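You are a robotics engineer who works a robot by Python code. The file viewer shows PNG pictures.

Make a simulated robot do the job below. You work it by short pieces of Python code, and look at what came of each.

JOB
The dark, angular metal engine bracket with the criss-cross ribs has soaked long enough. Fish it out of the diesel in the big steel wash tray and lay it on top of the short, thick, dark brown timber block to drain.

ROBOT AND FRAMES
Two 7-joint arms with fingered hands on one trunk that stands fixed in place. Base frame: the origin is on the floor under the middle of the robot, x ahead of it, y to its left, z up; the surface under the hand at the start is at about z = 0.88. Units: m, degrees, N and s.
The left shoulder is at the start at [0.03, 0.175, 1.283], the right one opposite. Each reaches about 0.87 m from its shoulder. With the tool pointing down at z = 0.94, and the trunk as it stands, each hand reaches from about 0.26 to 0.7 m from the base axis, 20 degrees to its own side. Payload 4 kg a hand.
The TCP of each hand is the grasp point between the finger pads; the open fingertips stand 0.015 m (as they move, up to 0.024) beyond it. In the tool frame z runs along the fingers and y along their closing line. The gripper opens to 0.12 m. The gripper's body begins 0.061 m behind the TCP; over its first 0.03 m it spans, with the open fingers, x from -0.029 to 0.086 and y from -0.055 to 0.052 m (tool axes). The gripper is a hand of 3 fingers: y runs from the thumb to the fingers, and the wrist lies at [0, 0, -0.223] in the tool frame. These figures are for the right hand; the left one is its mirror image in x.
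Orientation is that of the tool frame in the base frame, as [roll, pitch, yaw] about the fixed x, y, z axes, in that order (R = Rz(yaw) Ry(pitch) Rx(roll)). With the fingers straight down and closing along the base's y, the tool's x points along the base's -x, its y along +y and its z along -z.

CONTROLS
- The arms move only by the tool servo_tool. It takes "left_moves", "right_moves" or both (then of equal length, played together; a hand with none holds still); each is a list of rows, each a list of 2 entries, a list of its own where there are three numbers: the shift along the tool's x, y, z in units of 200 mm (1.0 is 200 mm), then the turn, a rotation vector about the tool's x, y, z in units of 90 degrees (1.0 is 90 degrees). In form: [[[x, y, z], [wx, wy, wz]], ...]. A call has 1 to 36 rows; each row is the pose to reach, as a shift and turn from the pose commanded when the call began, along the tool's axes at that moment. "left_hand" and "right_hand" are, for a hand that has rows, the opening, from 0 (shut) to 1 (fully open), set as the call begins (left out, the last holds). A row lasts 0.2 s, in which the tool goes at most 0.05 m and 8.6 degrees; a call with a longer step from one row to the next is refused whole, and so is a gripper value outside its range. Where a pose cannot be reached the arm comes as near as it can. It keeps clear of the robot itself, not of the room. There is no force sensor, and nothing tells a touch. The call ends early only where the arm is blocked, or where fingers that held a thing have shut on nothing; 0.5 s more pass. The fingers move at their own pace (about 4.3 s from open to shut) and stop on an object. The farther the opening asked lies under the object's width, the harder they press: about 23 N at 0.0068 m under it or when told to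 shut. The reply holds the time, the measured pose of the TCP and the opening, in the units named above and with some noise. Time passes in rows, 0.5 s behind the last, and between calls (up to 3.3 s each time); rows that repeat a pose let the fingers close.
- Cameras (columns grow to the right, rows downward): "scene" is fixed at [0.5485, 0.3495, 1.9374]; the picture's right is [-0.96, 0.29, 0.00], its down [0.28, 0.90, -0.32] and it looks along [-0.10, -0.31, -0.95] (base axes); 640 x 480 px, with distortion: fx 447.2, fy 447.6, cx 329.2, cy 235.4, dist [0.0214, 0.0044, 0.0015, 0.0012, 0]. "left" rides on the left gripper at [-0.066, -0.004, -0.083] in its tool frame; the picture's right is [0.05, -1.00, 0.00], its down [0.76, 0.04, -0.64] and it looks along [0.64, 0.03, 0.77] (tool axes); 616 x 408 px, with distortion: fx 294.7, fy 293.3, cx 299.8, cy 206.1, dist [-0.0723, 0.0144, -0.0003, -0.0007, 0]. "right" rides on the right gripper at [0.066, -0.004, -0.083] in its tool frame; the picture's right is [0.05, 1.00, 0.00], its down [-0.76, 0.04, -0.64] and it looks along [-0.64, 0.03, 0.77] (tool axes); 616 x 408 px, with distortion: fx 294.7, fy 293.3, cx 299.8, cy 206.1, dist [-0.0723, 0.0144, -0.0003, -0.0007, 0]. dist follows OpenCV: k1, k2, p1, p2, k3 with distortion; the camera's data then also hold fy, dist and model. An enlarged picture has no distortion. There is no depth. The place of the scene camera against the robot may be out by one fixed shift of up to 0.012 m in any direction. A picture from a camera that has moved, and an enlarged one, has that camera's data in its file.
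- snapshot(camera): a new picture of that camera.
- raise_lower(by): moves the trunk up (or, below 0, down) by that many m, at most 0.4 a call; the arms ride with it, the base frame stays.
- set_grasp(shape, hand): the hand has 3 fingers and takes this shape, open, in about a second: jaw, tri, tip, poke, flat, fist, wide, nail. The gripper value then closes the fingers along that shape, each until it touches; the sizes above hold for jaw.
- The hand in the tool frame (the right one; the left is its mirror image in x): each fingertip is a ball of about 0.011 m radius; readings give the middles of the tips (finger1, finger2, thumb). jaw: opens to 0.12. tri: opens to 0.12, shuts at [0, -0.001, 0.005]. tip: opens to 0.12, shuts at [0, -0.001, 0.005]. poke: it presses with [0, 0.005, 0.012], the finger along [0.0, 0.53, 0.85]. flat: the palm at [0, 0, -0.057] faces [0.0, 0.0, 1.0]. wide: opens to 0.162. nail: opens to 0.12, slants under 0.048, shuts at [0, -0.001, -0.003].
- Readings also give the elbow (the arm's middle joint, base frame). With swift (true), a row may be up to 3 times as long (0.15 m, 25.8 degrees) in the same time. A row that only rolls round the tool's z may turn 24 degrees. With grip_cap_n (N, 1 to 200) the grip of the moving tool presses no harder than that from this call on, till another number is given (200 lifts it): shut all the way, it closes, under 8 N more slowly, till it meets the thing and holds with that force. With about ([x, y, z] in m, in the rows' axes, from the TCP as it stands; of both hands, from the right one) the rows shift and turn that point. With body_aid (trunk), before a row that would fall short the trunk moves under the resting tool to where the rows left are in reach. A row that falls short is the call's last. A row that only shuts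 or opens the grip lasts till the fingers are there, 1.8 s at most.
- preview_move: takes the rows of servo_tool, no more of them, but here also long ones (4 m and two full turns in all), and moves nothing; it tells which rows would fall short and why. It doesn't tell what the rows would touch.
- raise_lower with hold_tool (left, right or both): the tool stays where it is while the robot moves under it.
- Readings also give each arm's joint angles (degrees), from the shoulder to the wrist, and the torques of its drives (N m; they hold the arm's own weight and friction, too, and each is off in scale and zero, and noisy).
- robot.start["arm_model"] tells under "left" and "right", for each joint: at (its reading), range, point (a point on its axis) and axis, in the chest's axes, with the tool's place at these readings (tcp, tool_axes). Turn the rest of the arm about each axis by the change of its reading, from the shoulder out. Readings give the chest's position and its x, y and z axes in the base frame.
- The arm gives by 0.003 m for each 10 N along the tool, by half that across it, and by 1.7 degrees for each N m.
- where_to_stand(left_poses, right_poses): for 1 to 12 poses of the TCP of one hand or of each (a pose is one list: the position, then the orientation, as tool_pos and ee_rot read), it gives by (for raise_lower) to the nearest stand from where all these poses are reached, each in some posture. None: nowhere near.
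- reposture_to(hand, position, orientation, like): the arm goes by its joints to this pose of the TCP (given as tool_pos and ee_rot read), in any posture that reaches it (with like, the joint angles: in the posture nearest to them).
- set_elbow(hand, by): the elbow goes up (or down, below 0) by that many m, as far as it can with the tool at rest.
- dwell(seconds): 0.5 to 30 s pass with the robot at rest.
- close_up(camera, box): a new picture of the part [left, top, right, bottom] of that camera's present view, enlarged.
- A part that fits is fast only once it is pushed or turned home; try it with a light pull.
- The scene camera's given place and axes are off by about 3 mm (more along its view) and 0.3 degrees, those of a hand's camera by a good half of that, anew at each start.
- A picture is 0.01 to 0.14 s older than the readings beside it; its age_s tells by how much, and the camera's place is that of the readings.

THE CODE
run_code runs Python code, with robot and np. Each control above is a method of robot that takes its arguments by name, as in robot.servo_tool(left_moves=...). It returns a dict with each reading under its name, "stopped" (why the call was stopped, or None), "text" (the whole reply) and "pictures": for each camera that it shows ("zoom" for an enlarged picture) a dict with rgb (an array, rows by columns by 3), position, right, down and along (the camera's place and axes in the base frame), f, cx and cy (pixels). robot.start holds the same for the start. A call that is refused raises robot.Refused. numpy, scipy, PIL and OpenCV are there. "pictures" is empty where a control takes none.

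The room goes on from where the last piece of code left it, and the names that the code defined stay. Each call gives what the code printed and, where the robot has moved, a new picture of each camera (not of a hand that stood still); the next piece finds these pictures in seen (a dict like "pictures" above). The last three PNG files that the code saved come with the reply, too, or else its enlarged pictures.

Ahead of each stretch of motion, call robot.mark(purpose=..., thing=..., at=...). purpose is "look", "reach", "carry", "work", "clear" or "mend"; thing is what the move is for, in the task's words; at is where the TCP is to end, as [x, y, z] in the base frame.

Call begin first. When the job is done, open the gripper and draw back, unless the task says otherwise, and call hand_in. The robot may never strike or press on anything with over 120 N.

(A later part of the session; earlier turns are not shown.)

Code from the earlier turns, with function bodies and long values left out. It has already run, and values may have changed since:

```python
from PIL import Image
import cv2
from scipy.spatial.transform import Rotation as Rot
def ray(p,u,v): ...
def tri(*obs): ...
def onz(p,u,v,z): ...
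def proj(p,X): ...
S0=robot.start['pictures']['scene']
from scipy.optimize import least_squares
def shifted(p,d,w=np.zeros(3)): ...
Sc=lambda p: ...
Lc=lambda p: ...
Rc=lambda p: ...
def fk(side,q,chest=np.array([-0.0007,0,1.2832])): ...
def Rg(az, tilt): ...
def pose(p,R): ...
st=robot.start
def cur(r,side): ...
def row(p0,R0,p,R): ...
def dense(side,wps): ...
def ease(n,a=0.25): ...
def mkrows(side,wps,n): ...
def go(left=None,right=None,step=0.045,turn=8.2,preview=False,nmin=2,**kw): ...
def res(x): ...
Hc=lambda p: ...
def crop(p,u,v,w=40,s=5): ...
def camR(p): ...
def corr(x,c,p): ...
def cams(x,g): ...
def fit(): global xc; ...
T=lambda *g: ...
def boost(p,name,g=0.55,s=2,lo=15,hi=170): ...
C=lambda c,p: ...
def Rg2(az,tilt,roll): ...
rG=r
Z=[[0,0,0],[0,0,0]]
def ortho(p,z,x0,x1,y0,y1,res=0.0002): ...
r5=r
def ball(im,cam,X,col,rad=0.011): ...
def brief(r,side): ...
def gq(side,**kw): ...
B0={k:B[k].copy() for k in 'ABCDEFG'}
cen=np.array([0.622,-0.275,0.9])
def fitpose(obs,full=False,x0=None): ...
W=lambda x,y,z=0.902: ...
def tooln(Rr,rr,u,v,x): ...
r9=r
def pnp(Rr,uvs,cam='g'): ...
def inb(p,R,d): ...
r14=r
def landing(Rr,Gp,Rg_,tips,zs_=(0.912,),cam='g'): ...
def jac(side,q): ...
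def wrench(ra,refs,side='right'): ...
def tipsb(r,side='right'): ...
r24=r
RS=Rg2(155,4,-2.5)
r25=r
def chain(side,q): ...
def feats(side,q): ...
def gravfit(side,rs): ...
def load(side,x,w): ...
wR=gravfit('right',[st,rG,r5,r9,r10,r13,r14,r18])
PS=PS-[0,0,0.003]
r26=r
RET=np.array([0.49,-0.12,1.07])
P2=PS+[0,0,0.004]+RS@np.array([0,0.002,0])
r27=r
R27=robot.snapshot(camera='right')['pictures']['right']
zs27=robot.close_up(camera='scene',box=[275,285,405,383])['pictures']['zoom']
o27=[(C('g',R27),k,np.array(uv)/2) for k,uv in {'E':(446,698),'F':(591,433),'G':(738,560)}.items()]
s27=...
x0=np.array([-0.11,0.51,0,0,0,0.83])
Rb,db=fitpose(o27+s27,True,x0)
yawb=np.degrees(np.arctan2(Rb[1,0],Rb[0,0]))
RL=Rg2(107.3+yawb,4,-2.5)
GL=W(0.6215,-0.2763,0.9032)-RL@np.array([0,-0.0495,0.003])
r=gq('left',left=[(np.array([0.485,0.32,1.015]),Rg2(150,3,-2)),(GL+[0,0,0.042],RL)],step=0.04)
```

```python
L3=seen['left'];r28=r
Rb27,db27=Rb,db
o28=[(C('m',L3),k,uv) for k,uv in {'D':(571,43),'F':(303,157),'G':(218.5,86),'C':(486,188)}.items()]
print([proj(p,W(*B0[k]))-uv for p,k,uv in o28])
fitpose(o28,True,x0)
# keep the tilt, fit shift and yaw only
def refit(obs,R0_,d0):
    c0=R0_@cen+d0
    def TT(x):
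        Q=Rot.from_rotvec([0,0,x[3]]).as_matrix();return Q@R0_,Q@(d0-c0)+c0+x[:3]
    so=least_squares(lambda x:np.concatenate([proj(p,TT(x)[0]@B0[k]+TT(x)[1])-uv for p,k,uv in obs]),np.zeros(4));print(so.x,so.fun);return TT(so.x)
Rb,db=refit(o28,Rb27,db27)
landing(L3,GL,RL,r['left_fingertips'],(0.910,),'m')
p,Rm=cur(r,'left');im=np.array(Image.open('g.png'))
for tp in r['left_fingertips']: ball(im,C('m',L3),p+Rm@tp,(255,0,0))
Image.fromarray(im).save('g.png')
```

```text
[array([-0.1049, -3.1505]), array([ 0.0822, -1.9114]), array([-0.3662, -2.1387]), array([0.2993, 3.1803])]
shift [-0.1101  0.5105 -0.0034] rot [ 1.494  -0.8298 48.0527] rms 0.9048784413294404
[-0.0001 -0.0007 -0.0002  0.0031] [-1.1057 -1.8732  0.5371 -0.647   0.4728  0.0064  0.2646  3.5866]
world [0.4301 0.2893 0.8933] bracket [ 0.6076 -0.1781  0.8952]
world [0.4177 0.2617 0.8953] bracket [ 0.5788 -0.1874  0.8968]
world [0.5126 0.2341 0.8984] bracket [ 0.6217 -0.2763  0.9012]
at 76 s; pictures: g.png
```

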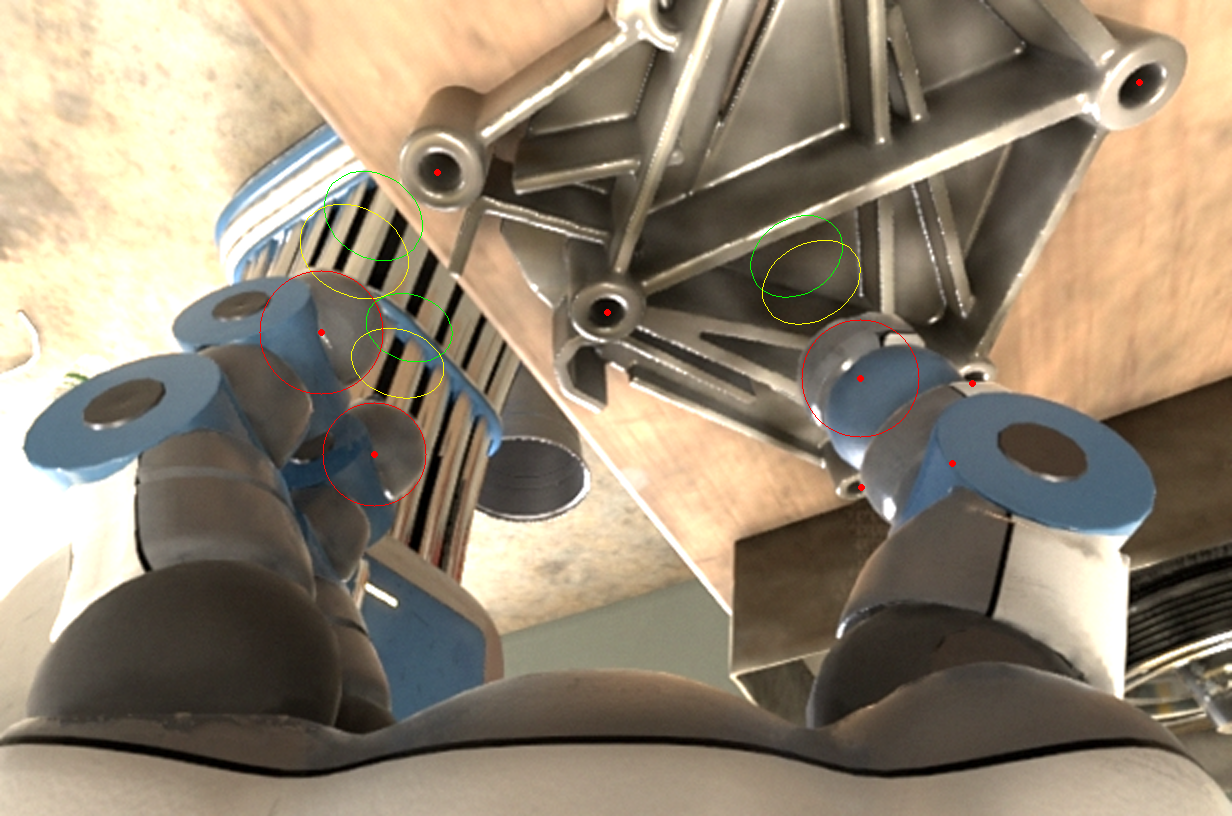

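```python
RL=Rg2(107.3+yawb,4,-3.0);GL=GL+[0.0002,0.0007,0.0005]
robot.mark(purpose='reach',thing='engine bracket',at=[float(v) for v in GL])
r=gq('left',left=[(GL,RL)],step=0.010);r29=r
wL=gravfit('left',[st,rG,r5,r9,r14,r24,r25,r26,r27,r28])
print(tipsb(r),load('left',r,wL))
```

```text
6 rows None
{'stopped': None, 'time_s': 77.1, 'left_tool_pos': [0.4666, 0.2569, 0.9011], 'left_ee_rot': [-177.2, -4.1, -115.2], 'left_finger_gap': 0.0757, 'left_shape': 'jaw', 'left_fingertips': [[-0.0151, 0.0486, 0.0049], [0.0152, 0.0481, 0.0051], [0.0003, -0.0496, 0.0052]], 'left_joint angles': [-1.2, 42.0, -19.8, 105.1, -2.8, 30.3, 143.8], 'left_joint torques': [-5.03, -14.11, 0.44, -3.52, 0.09, -0.12, -0.13], 'left_elbow': [0.2792, 0.2589, 1.3715], "left joints allow a turn about the tool's z of": [360.0, -80.0]}
grav [26.9469 19.5366 -0.6379 -0.5452 -0.1965  0.2398  0.1799] rms 0.2742665620354177
[[ 0.3407 -0.4479  1.0666]
 [ 0.3689 -0.4559  1.0676]
 [ 0.3262 -0.5408  1.069 ]] -0.32
at 77 s; pictures: scene, left
```

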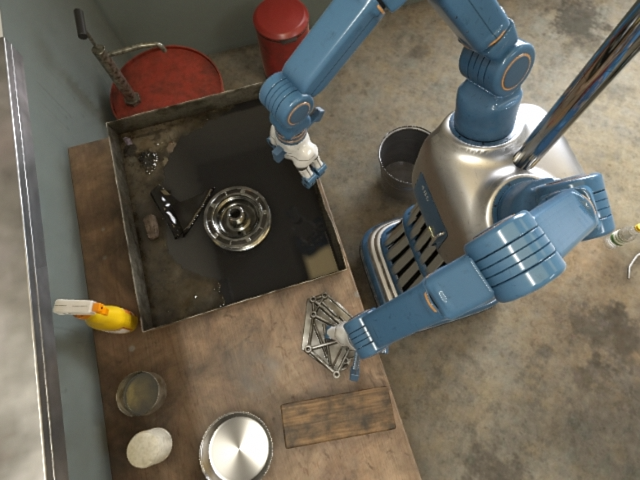

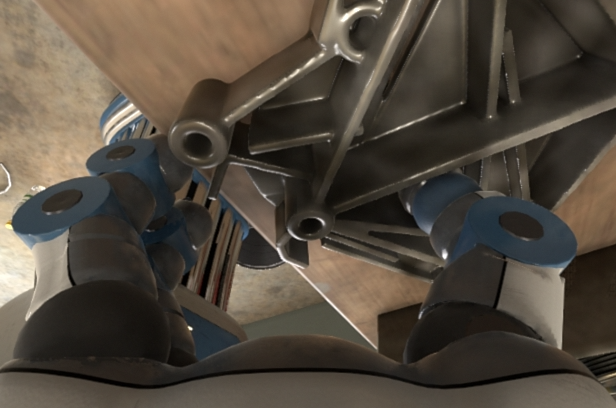

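```python
print(tipsb(r,'left'))
GL2=GL+RL@np.array([0,-0.004,0])
robot.mark(purpose='reach',thing='engine bracket',at=[float(v) for v in GL2])
r=gq('left',left=[(GL2,RL)],nmin=6,left_hand=0.045/0.12);print(tipsb(r,'left'),load('left',r,wL))
r=robot.servo_tool(left_moves=[Z]*5,left_hand=0.024/0.12);brief(r,'left');r30=r;print(tipsb(r,'left'),load('left',r,wL))
```

```text
[[ 0.608  -0.1765  0.8946]
 [ 0.5791 -0.1857  0.8963]
 [ 0.6218 -0.2747  0.9012]]
6 rows None
{'stopped': None, 'time_s': 79.4, 'left_tool_pos': [0.4701, 0.2539, 0.9029], 'left_ee_rot': [-177.4, -4.0, -115.2], 'left_finger_gap': 0.0482, 'left_shape': 'jaw', 'left_fingertips': [[-0.017, 0.039, 0.0054], [0.015, 0.0304, 0.0038], [0.0005, -0.034, 0.0016]], 'left_joint angles': [-1.5, 42.5, -19.9, 104.2, -2.8, 30.9, 144.1], 'left_joint torques': [-5.59, -14.17, 1.76, -3.49, 0.18, -0.42, -0.13], 'left_elbow': [0.2805, 0.2555, 1.3676], "left joints allow a turn about the tool's z of": [360.0, -80.0]}
[[ 0.6126 -0.1897  0.8966]
 [ 0.5846 -0.207   0.9006]
 [ 0.6173 -0.2642  0.9056]] 0.19
{'stopped': None, 'time_s': 80.6, 'left_tool_pos': [0.4706, 0.2537, 0.9028], 'left_ee_rot': [-177.7, -4.1, -115.2], 'left_finger_gap': 0.0451, 'left_shape': 'jaw', 'left_fingertips': [[-0.017, 0.039, 0.0054], [0.0148, 0.0208, 0.0013], [-0.0001, -0.0313, 0.0011]], 'left_joint angles': [-1.7, 42.6, -20.1, 104.1, -2.9, 31.2, 144.3], 'left_joint torques': [-5.59, -14.46, 1.02, -3.49, 0.08, 0.12, -0.06], 'left_elbow': [0.2819, 0.2563, 1.3674], "left joints allow a turn about the tool's z of": [360.0, -80.0]}
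[[ 0.6128 -0.1902  0.8966]
 [ 0.5879 -0.2164  0.9036]
 [ 0.6173 -0.2619  0.9056]] 0.53
at 81 s; pictures: scene, left
```

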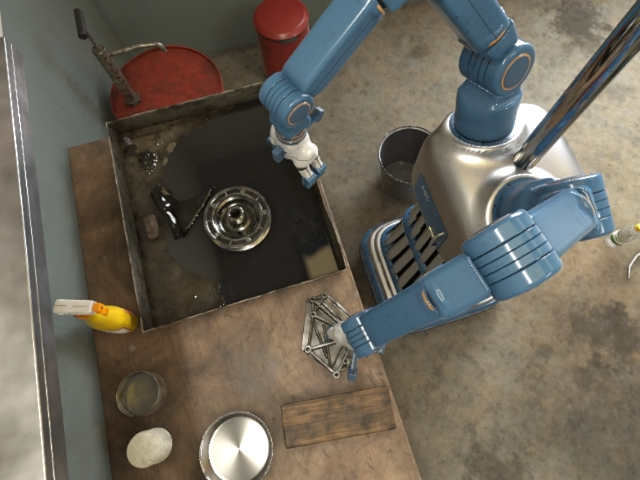

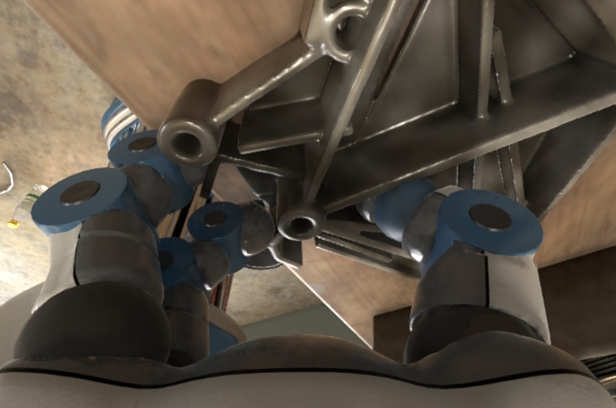

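```python
L30=seen['left']
UL=GL2+[0.002,0,0.012]
robot.mark(purpose='carry',thing='engine bracket',at=[float(v) for v in UL])
r=gq('left',left=[(UL,RL)],step=0.004);r31=r;print(load('left',r,wL))
```

```text
5 rows None
{'stopped': None, 'time_s': 81.9, 'left_tool_pos': [0.4732, 0.2551, 0.9142], 'left_ee_rot': [-177.2, -4.0, -115.2], 'left_finger_gap': 0.0448, 'left_shape': 'jaw', 'left_fingertips': [[-0.0169, 0.0396, 0.0049], [0.0152, 0.0218, 0.001], [0.0001, -0.0311, 0.002]], 'left_joint angles': [-2.3, 41.1, -20.3, 104.2, -2.8, 32.3, 144.2], 'left_joint torques': [-7.43, -16.36, 1.37, -4.91, 0.12, -0.15, -0.06], 'left_elbow': [0.2737, 0.254, 1.3753], "left joints allow a turn about the tool's z of": [360.0, -80.0]}
6.64
at 82 s; pictures: scene, left
```

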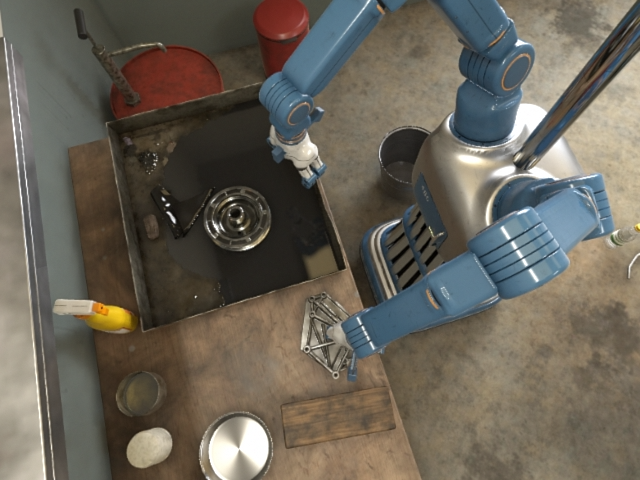

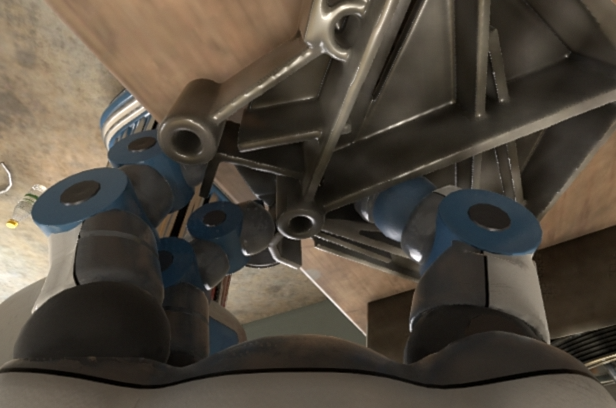

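```python
L31=seen['left']
p30,Rm30=cur(r30,'left');HL=(Rm30.T@Rb,Rm30.T@(db-p30))
com=np.array([0.620,-0.282,0.895])
RB=Rg2(56,4,-3.0);PB=np.array([0.545,0.401,0])-RB@(HL[0]@com+HL[1]);PB[2]=0.957;print(PB)
for k,v in B0.items():print(k,PB+RB@(HL[0]@v+HL[1]))
robot.mark(purpose='carry',thing='engine bracket',at=[float(v) for v in PB])
wp=[(UL+[0.004,0.002,0.05],RL),(UL+[0.012,0.018,0.078],Rg2(149,4,-3)),(np.array([0.555,0.40,0.997]),Rg2(75,4,-3)),(PB+[0,0,0.016],RB)]
r=gq('left',left=wp,step=0.025,turn=7);r32=r;print(load('left',r,wL) if 'left_joint angles' in r else '')
```

```text
[0.5765 0.4417 0.957 ]
A [0.4569 0.3927 0.9626]
B [0.4599 0.4209 0.9589]
C [0.4895 0.3792 0.9623]
D [0.5529 0.334  0.9649]
E [0.6305 0.3676 0.968 ]
F [0.5758 0.4424 0.9688]
G [0.6192 0.4497 0.9643]
25 rows None
{'stopped': None, 'time_s': 87.8, 'left_tool_pos': [0.5763, 0.4413, 0.9723], 'left_ee_rot': [-176.8, -3.8, 146.0], 'left_finger_gap': 0.0448, 'left_shape': 'jaw', 'left_fingertips': [[-0.0169, 0.0396, 0.0049], [0.0152, 0.0218, 0.001], [0.0001, -0.0311, 0.002]], 'left_joint angles': [22.8, 59.6, -1.0, 39.8, -19.4, 78.1, 37.3], 'left_joint torques': [-8.36, -22.77, 1.85, -6.77, 0.15, 0.51, -0.08], 'left_elbow': [0.3118, 0.3341, 1.2501], "left joints allow a turn about the tool's z of": [220.0, -140.0]}
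5.63
at 88 s; pictures: scene, left
```

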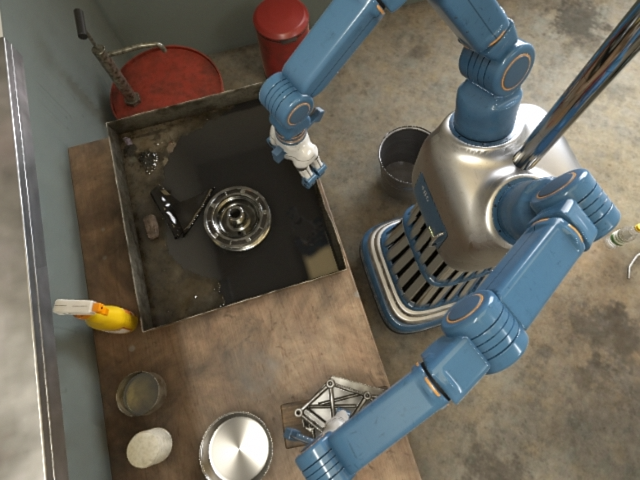

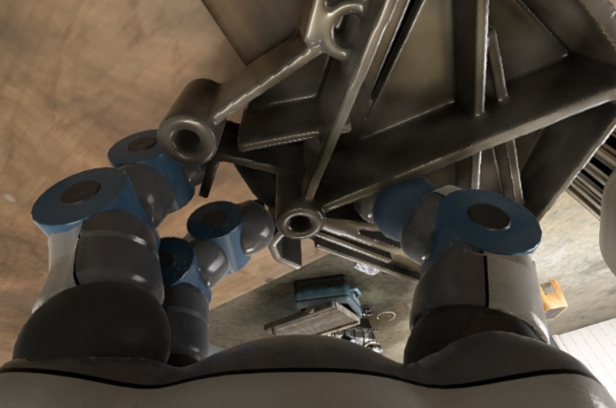

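```python
L32=seen['left']
zs32=robot.close_up(camera='scene',box=[265,365,415,477])['pictures']['zoom']
BC=np.array([[0.4406,0.3726,.937],[0.4529,0.4543,.937],[0.6772,0.424,.937],[0.6656,0.3412,.937]])
p,Rm=cur(r32,'left');cw=p+Rm@(HL[0]@com+HL[1]);ax=BC[3]-BC[0];ax/=np.linalg.norm(ax)
print('com',cw,'along',(cw-BC.mean(0))@ax,'across',(cw-BC.mean(0))@np.cross([0,0,1],ax))
for nm,cam,pic in(('b1.png','s',zs32),('b2.png','m',L32)):
    im=cv2.resize((np.clip(pic['rgb']/220.,0,1)**.7*255).astype(np.uint8),None,fx=2,fy=2,interpolation=cv2.INTER_CUBIC)
    for i in range(4):
        X=np.linspace(BC[i],BC[(i+1)%4],30);cc=C(cam,pic)
        for x in X:
            if (x-cc['position'])@cc['along']>0.04:
                u=proj(cc,x)*2;cv2.circle(im,(int(u[0]),int(u[1])),2,(0,255,0),-1)
    u=proj(C(cam,pic),cw)*2;cv2.circle(im,(int(u[0]),int(u[1])),6,(255,0,0),-1)
    Image.fromarray(im).save(nm)
```

```text
com [0.545  0.4004 0.9624] along -0.014299610082552261 across 0.00045251483565768145
at 88 s; pictures: b1.png, b2.png
```

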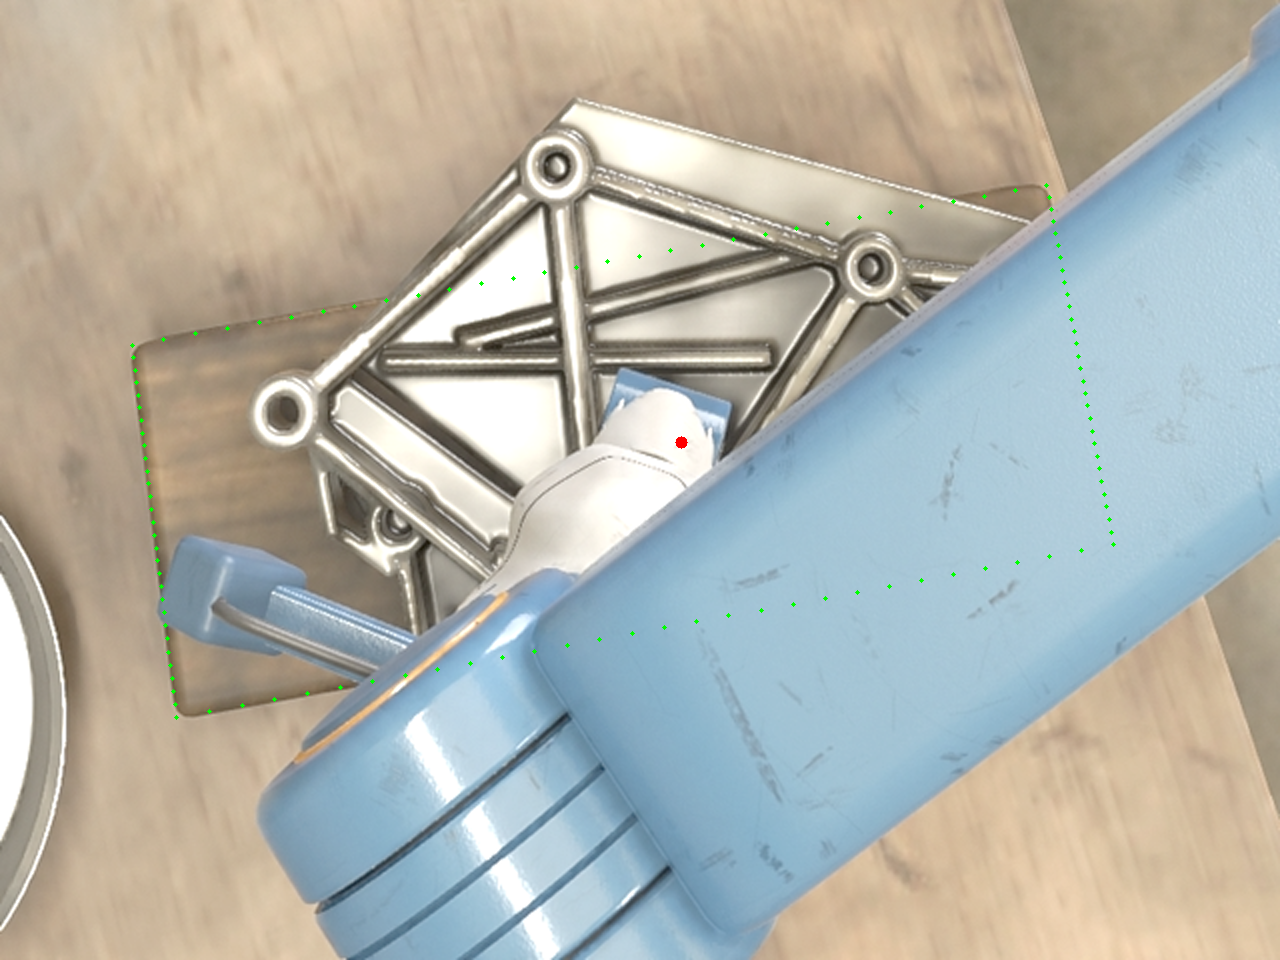

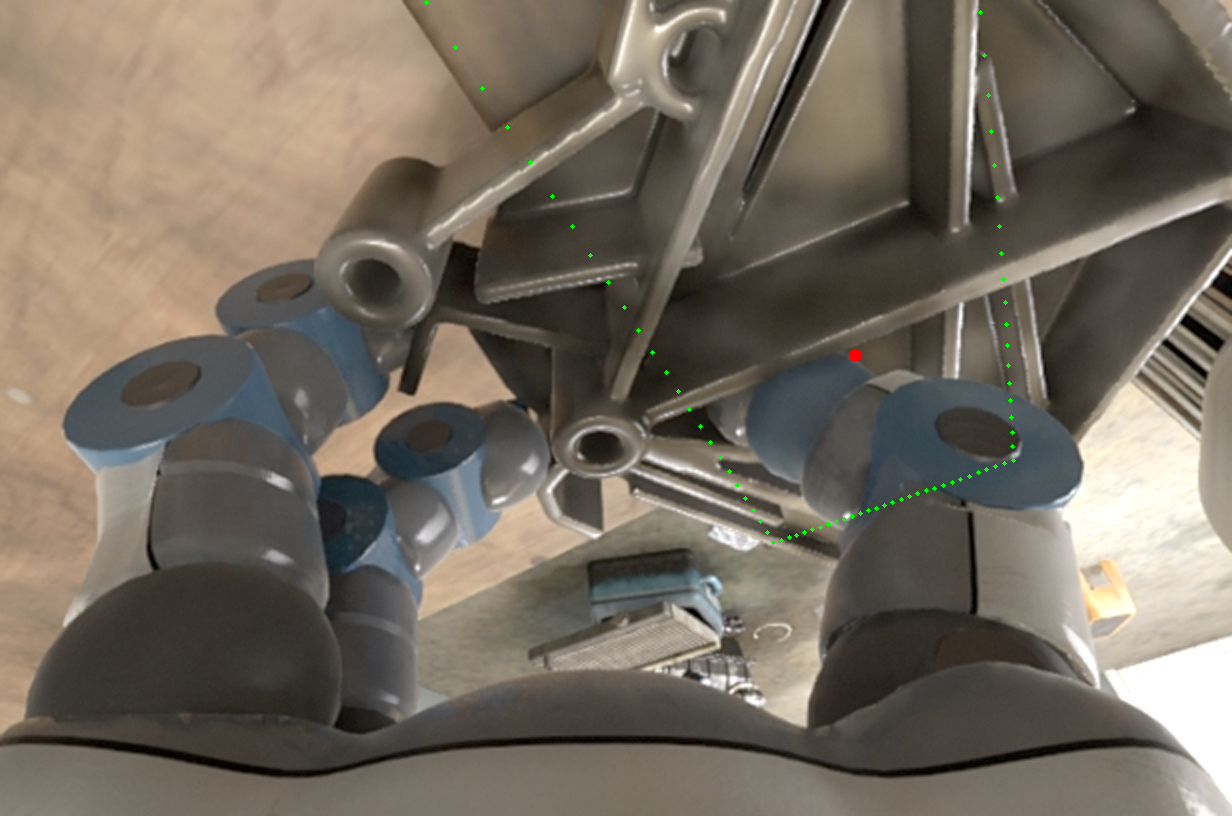

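```python
PB=PB+[0.003,0.001,0]
robot.mark(purpose='carry',thing='engine bracket',at=[float(v) for v in PB])
r=gq('left',left=[(PB,RB)],step=0.005);ld=load('left',r,wL);print('load',ld)
for i in range(3):
    if ld<1.0:break
    PB=PB-[0,0,0.003 if ld>3.5 else 0.002];r=gq('left',left=[(PB,RB)],nmin=2);ld=load('left',r,wL);print('load',ld)
r33=r
```

```text
5 rows None
{'stopped': None, 'time_s': 89.0, 'left_tool_pos': [0.5791, 0.4422, 0.9616], 'left_ee_rot': [-177.0, -3.3, 146.0], 'left_finger_gap': 0.0448, 'left_shape': 'jaw', 'left_fingertips': [[-0.0169, 0.0396, 0.0049], [0.0148, 0.0212, 0.0013], [0.0001, -0.0311, 0.002]], 'left_joint angles': [23.1, 61.2, -1.0, 38.6, -19.3, 77.3, 37.1], 'left_joint torques': [-5.74, -16.76, 2.1, -4.07, 0.17, 0.0, -0.14], 'left_elbow': [0.3139, 0.3337, 1.2439], "left joints allow a turn about the tool's z of": [220.0, -140.0]}
load -5.02
at 89 s; pictures: scene, left
```

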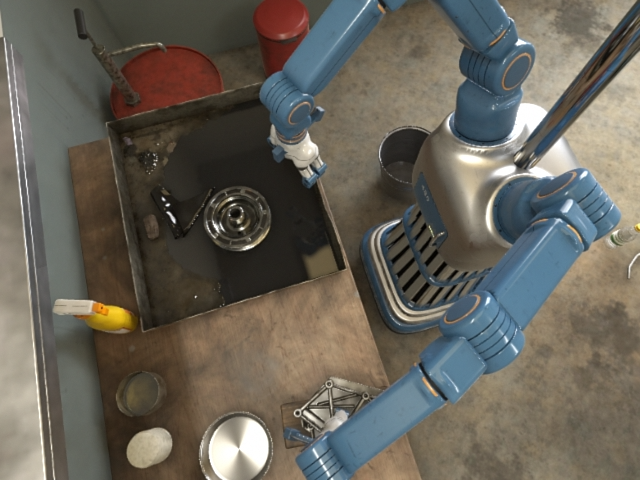

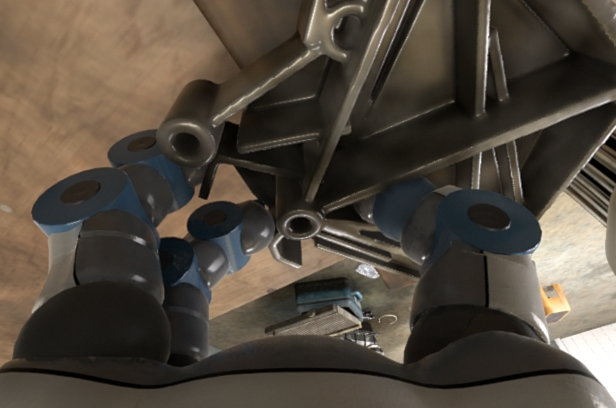

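```python
LEND=np.array([0.47,0.53,1.10])
robot.mark(purpose='clear',thing='engine bracket',at=[float(v) for v in LEND])
P3=PB+[0,0,0.0052]+RB@np.array([0,0.002,0])
r=gq('left',left=[(P3,RB)],nmin=4,left_hand=0.070/0.12);print('load',load('left',r,wL))
L34=robot.snapshot(camera='left')['pictures']['left'];boost(L34,'b1.png',lo=5)
```

```text
4 rows None
{'stopped': None, 'time_s': 91.1, 'left_tool_pos': [0.5803, 0.4429, 0.9611], 'left_ee_rot': [-176.9, -3.9, 146.0], 'left_finger_gap': 0.0703, 'left_shape': 'jaw', 'left_fingertips': [[-0.0153, 0.0459, 0.0056], [0.0152, 0.0449, 0.0049], [0.0005, -0.0481, 0.0023]], 'left_joint angles': [23.0, 61.9, -1.2, 37.0, -19.4, 78.4, 36.9], 'left_joint torques': [-6.82, -19.63, 1.73, -4.76, -0.05, 0.08, -0.06], 'left_elbow': [0.3141, 0.3312, 1.2355], "left joints allow a turn about the tool's z of": [220.0, -140.0]}
load -0.58
at 91 s; pictures: scene, left, b1.png
```

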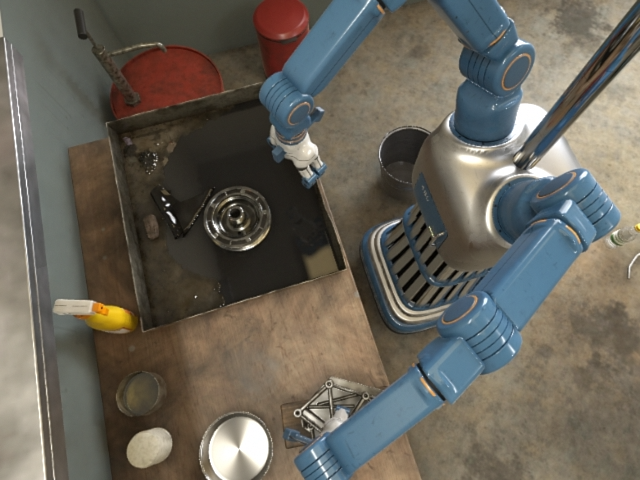

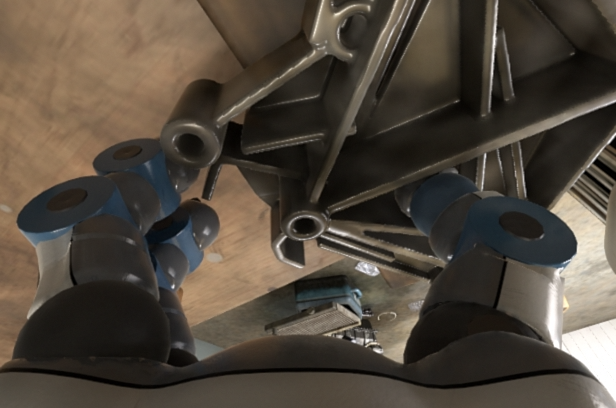

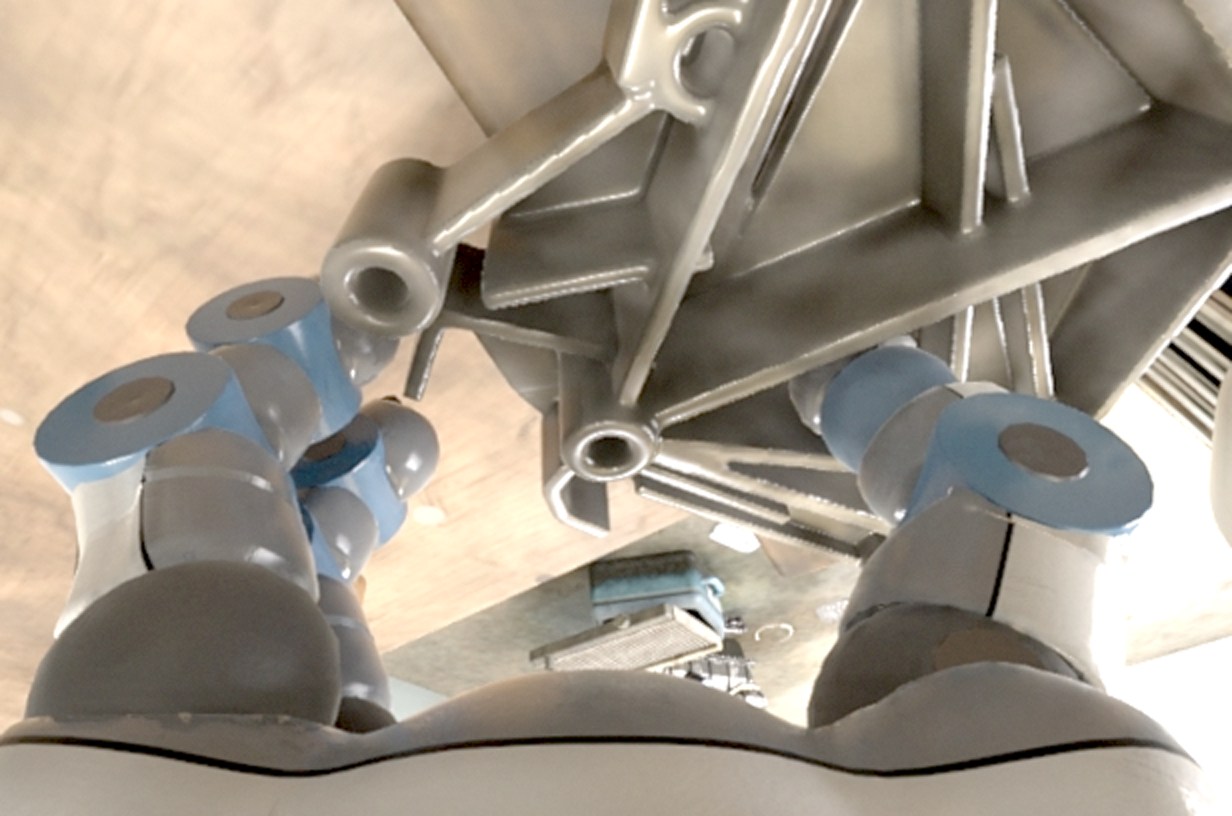

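```python
LEND=np.array([0.44,0.53,1.10])
robot.mark(purpose='clear',thing='engine bracket',at=[float(v) for v in LEND])
r=gq('left',left=[(P3+[0,0,0.035],RB)],step=0.014)
r=gq('left',left=[(P3+[-0.012,0.006,0.07],RB),(LEND,Rg2(62,0,0))],step=0.03,nmin=9,left_hand=1.0)
zf=robot.close_up(camera='scene',box=[260,360,420,480])['pictures']['zoom']
Sf=robot.snapshot(camera='scene')['pictures']['scene']
boost(zf,'b1.png',s=2,hi=255,g=.8)
Image.fromarray(np.hstack([S0['rgb'],Sf['rgb']])).save('b2.png')
```

```text
4 rows None
{'stopped': None, 'time_s': 92.3, 'left_tool_pos': [0.5809, 0.4437, 0.9972], 'left_ee_rot': [-176.9, -3.9, 146.0], 'left_finger_gap': 0.0703, 'left_shape': 'jaw', 'left_fingertips': [[-0.0153, 0.0459, 0.0056], [0.0152, 0.0449, 0.0049], [0.0005, -0.0481, 0.0023]], 'left_joint angles': [21.9, 60.1, -1.3, 34.4, -19.1, 82.9, 36.4], 'left_joint torques': [-6.71, -18.92, 1.09, -5.42, 0.04, 0.19, -0.09], 'left_elbow': [0.3147, 0.3307, 1.2481], "left joints allow a turn about the tool's z of": [210.0, -140.0]}
11 rows None
{'stopped': None, 'time_s': 94.9, 'left_tool_pos': [0.4395, 0.5293, 1.0992], 'left_ee_rot': [-179.7, 0.0, 151.7], 'left_finger_gap': 0.1195, 'left_shape': 'jaw', 'left_fingertips': [[-0.0146, 0.0702, 0.0053], [0.0149, 0.0712, 0.0049], [0.0001, -0.0722, 0.0035]], 'left_joint angles': [33.8, 27.6, -0.6, 70.2, -16.9, 71.7, 31.3], 'left_joint torques': [-4.59, -15.98, 1.87, -5.85, 0.0, 0.18, -0.06], 'left_elbow': [0.1841, 0.3675, 1.3899], "left joints allow a turn about the tool's z of": [220.0, -150.0]}
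at 95 s; pictures: scene, left, b1.png, b2.png
```

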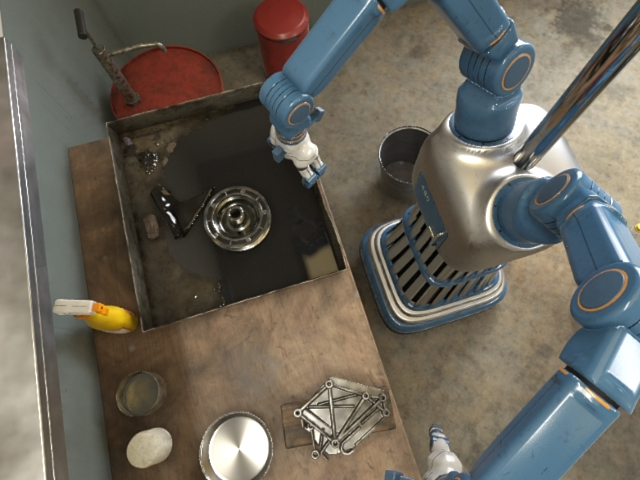

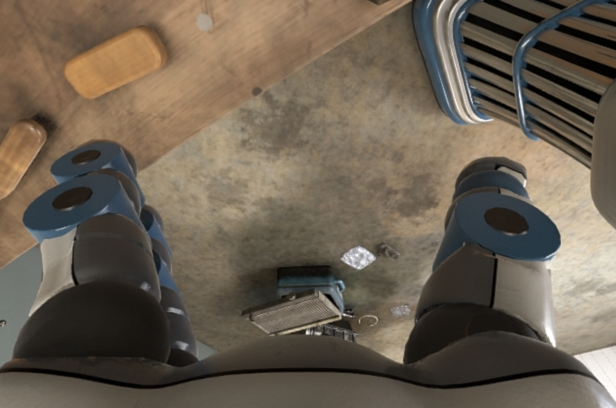

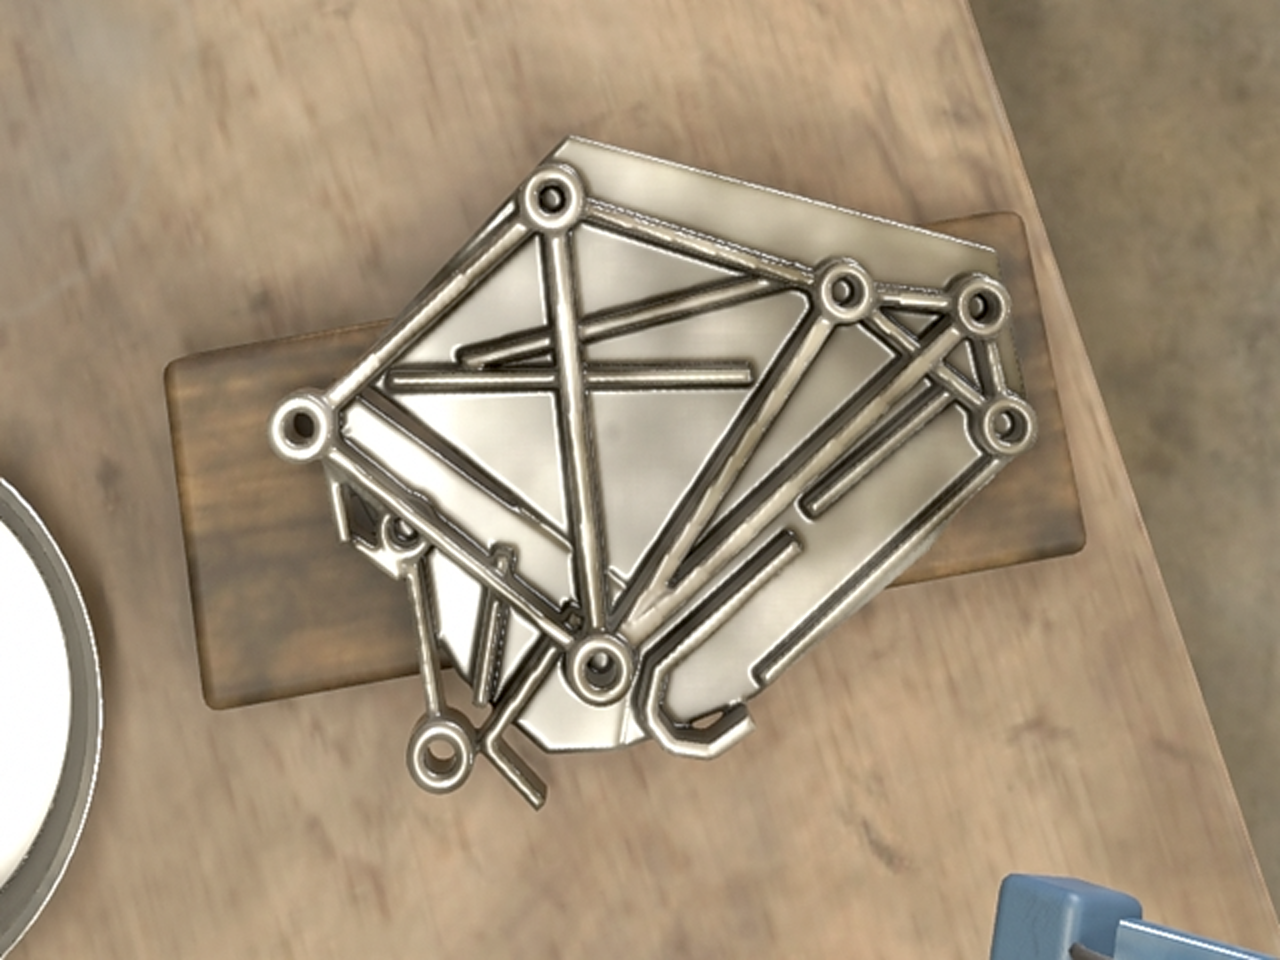

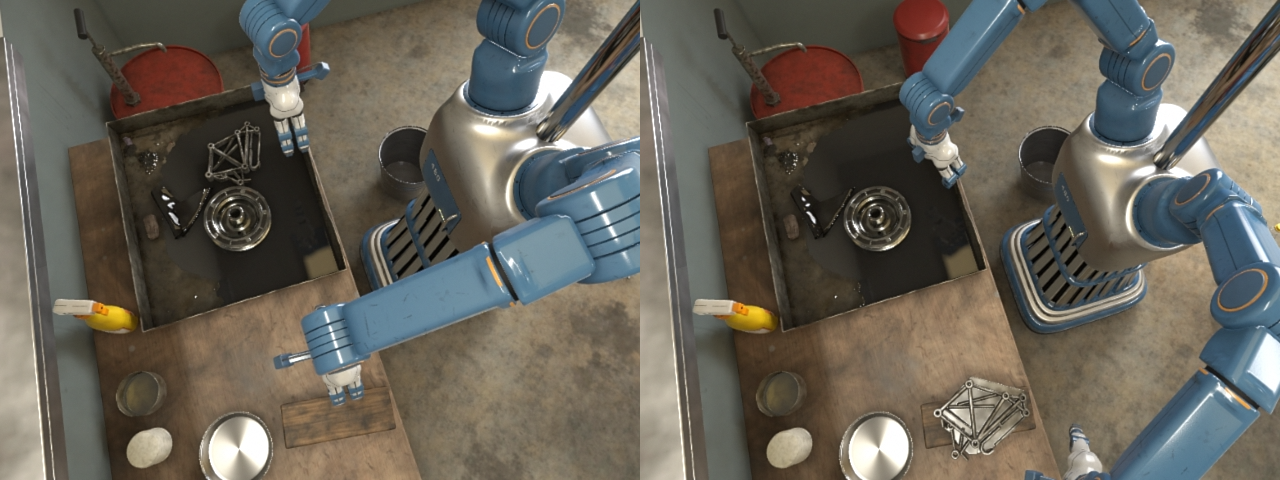

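```python
c=robot.close_up(camera='left',box=[0,10,260,215])
```

```text
at 95 s; pictures: 194_zoom.png
```

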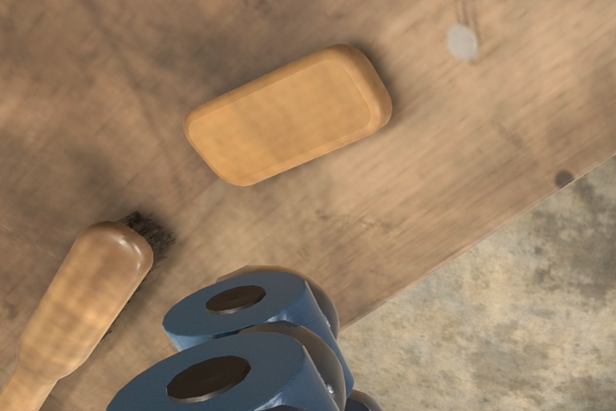

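Request:
hand_in()

```text
Handed in.
```

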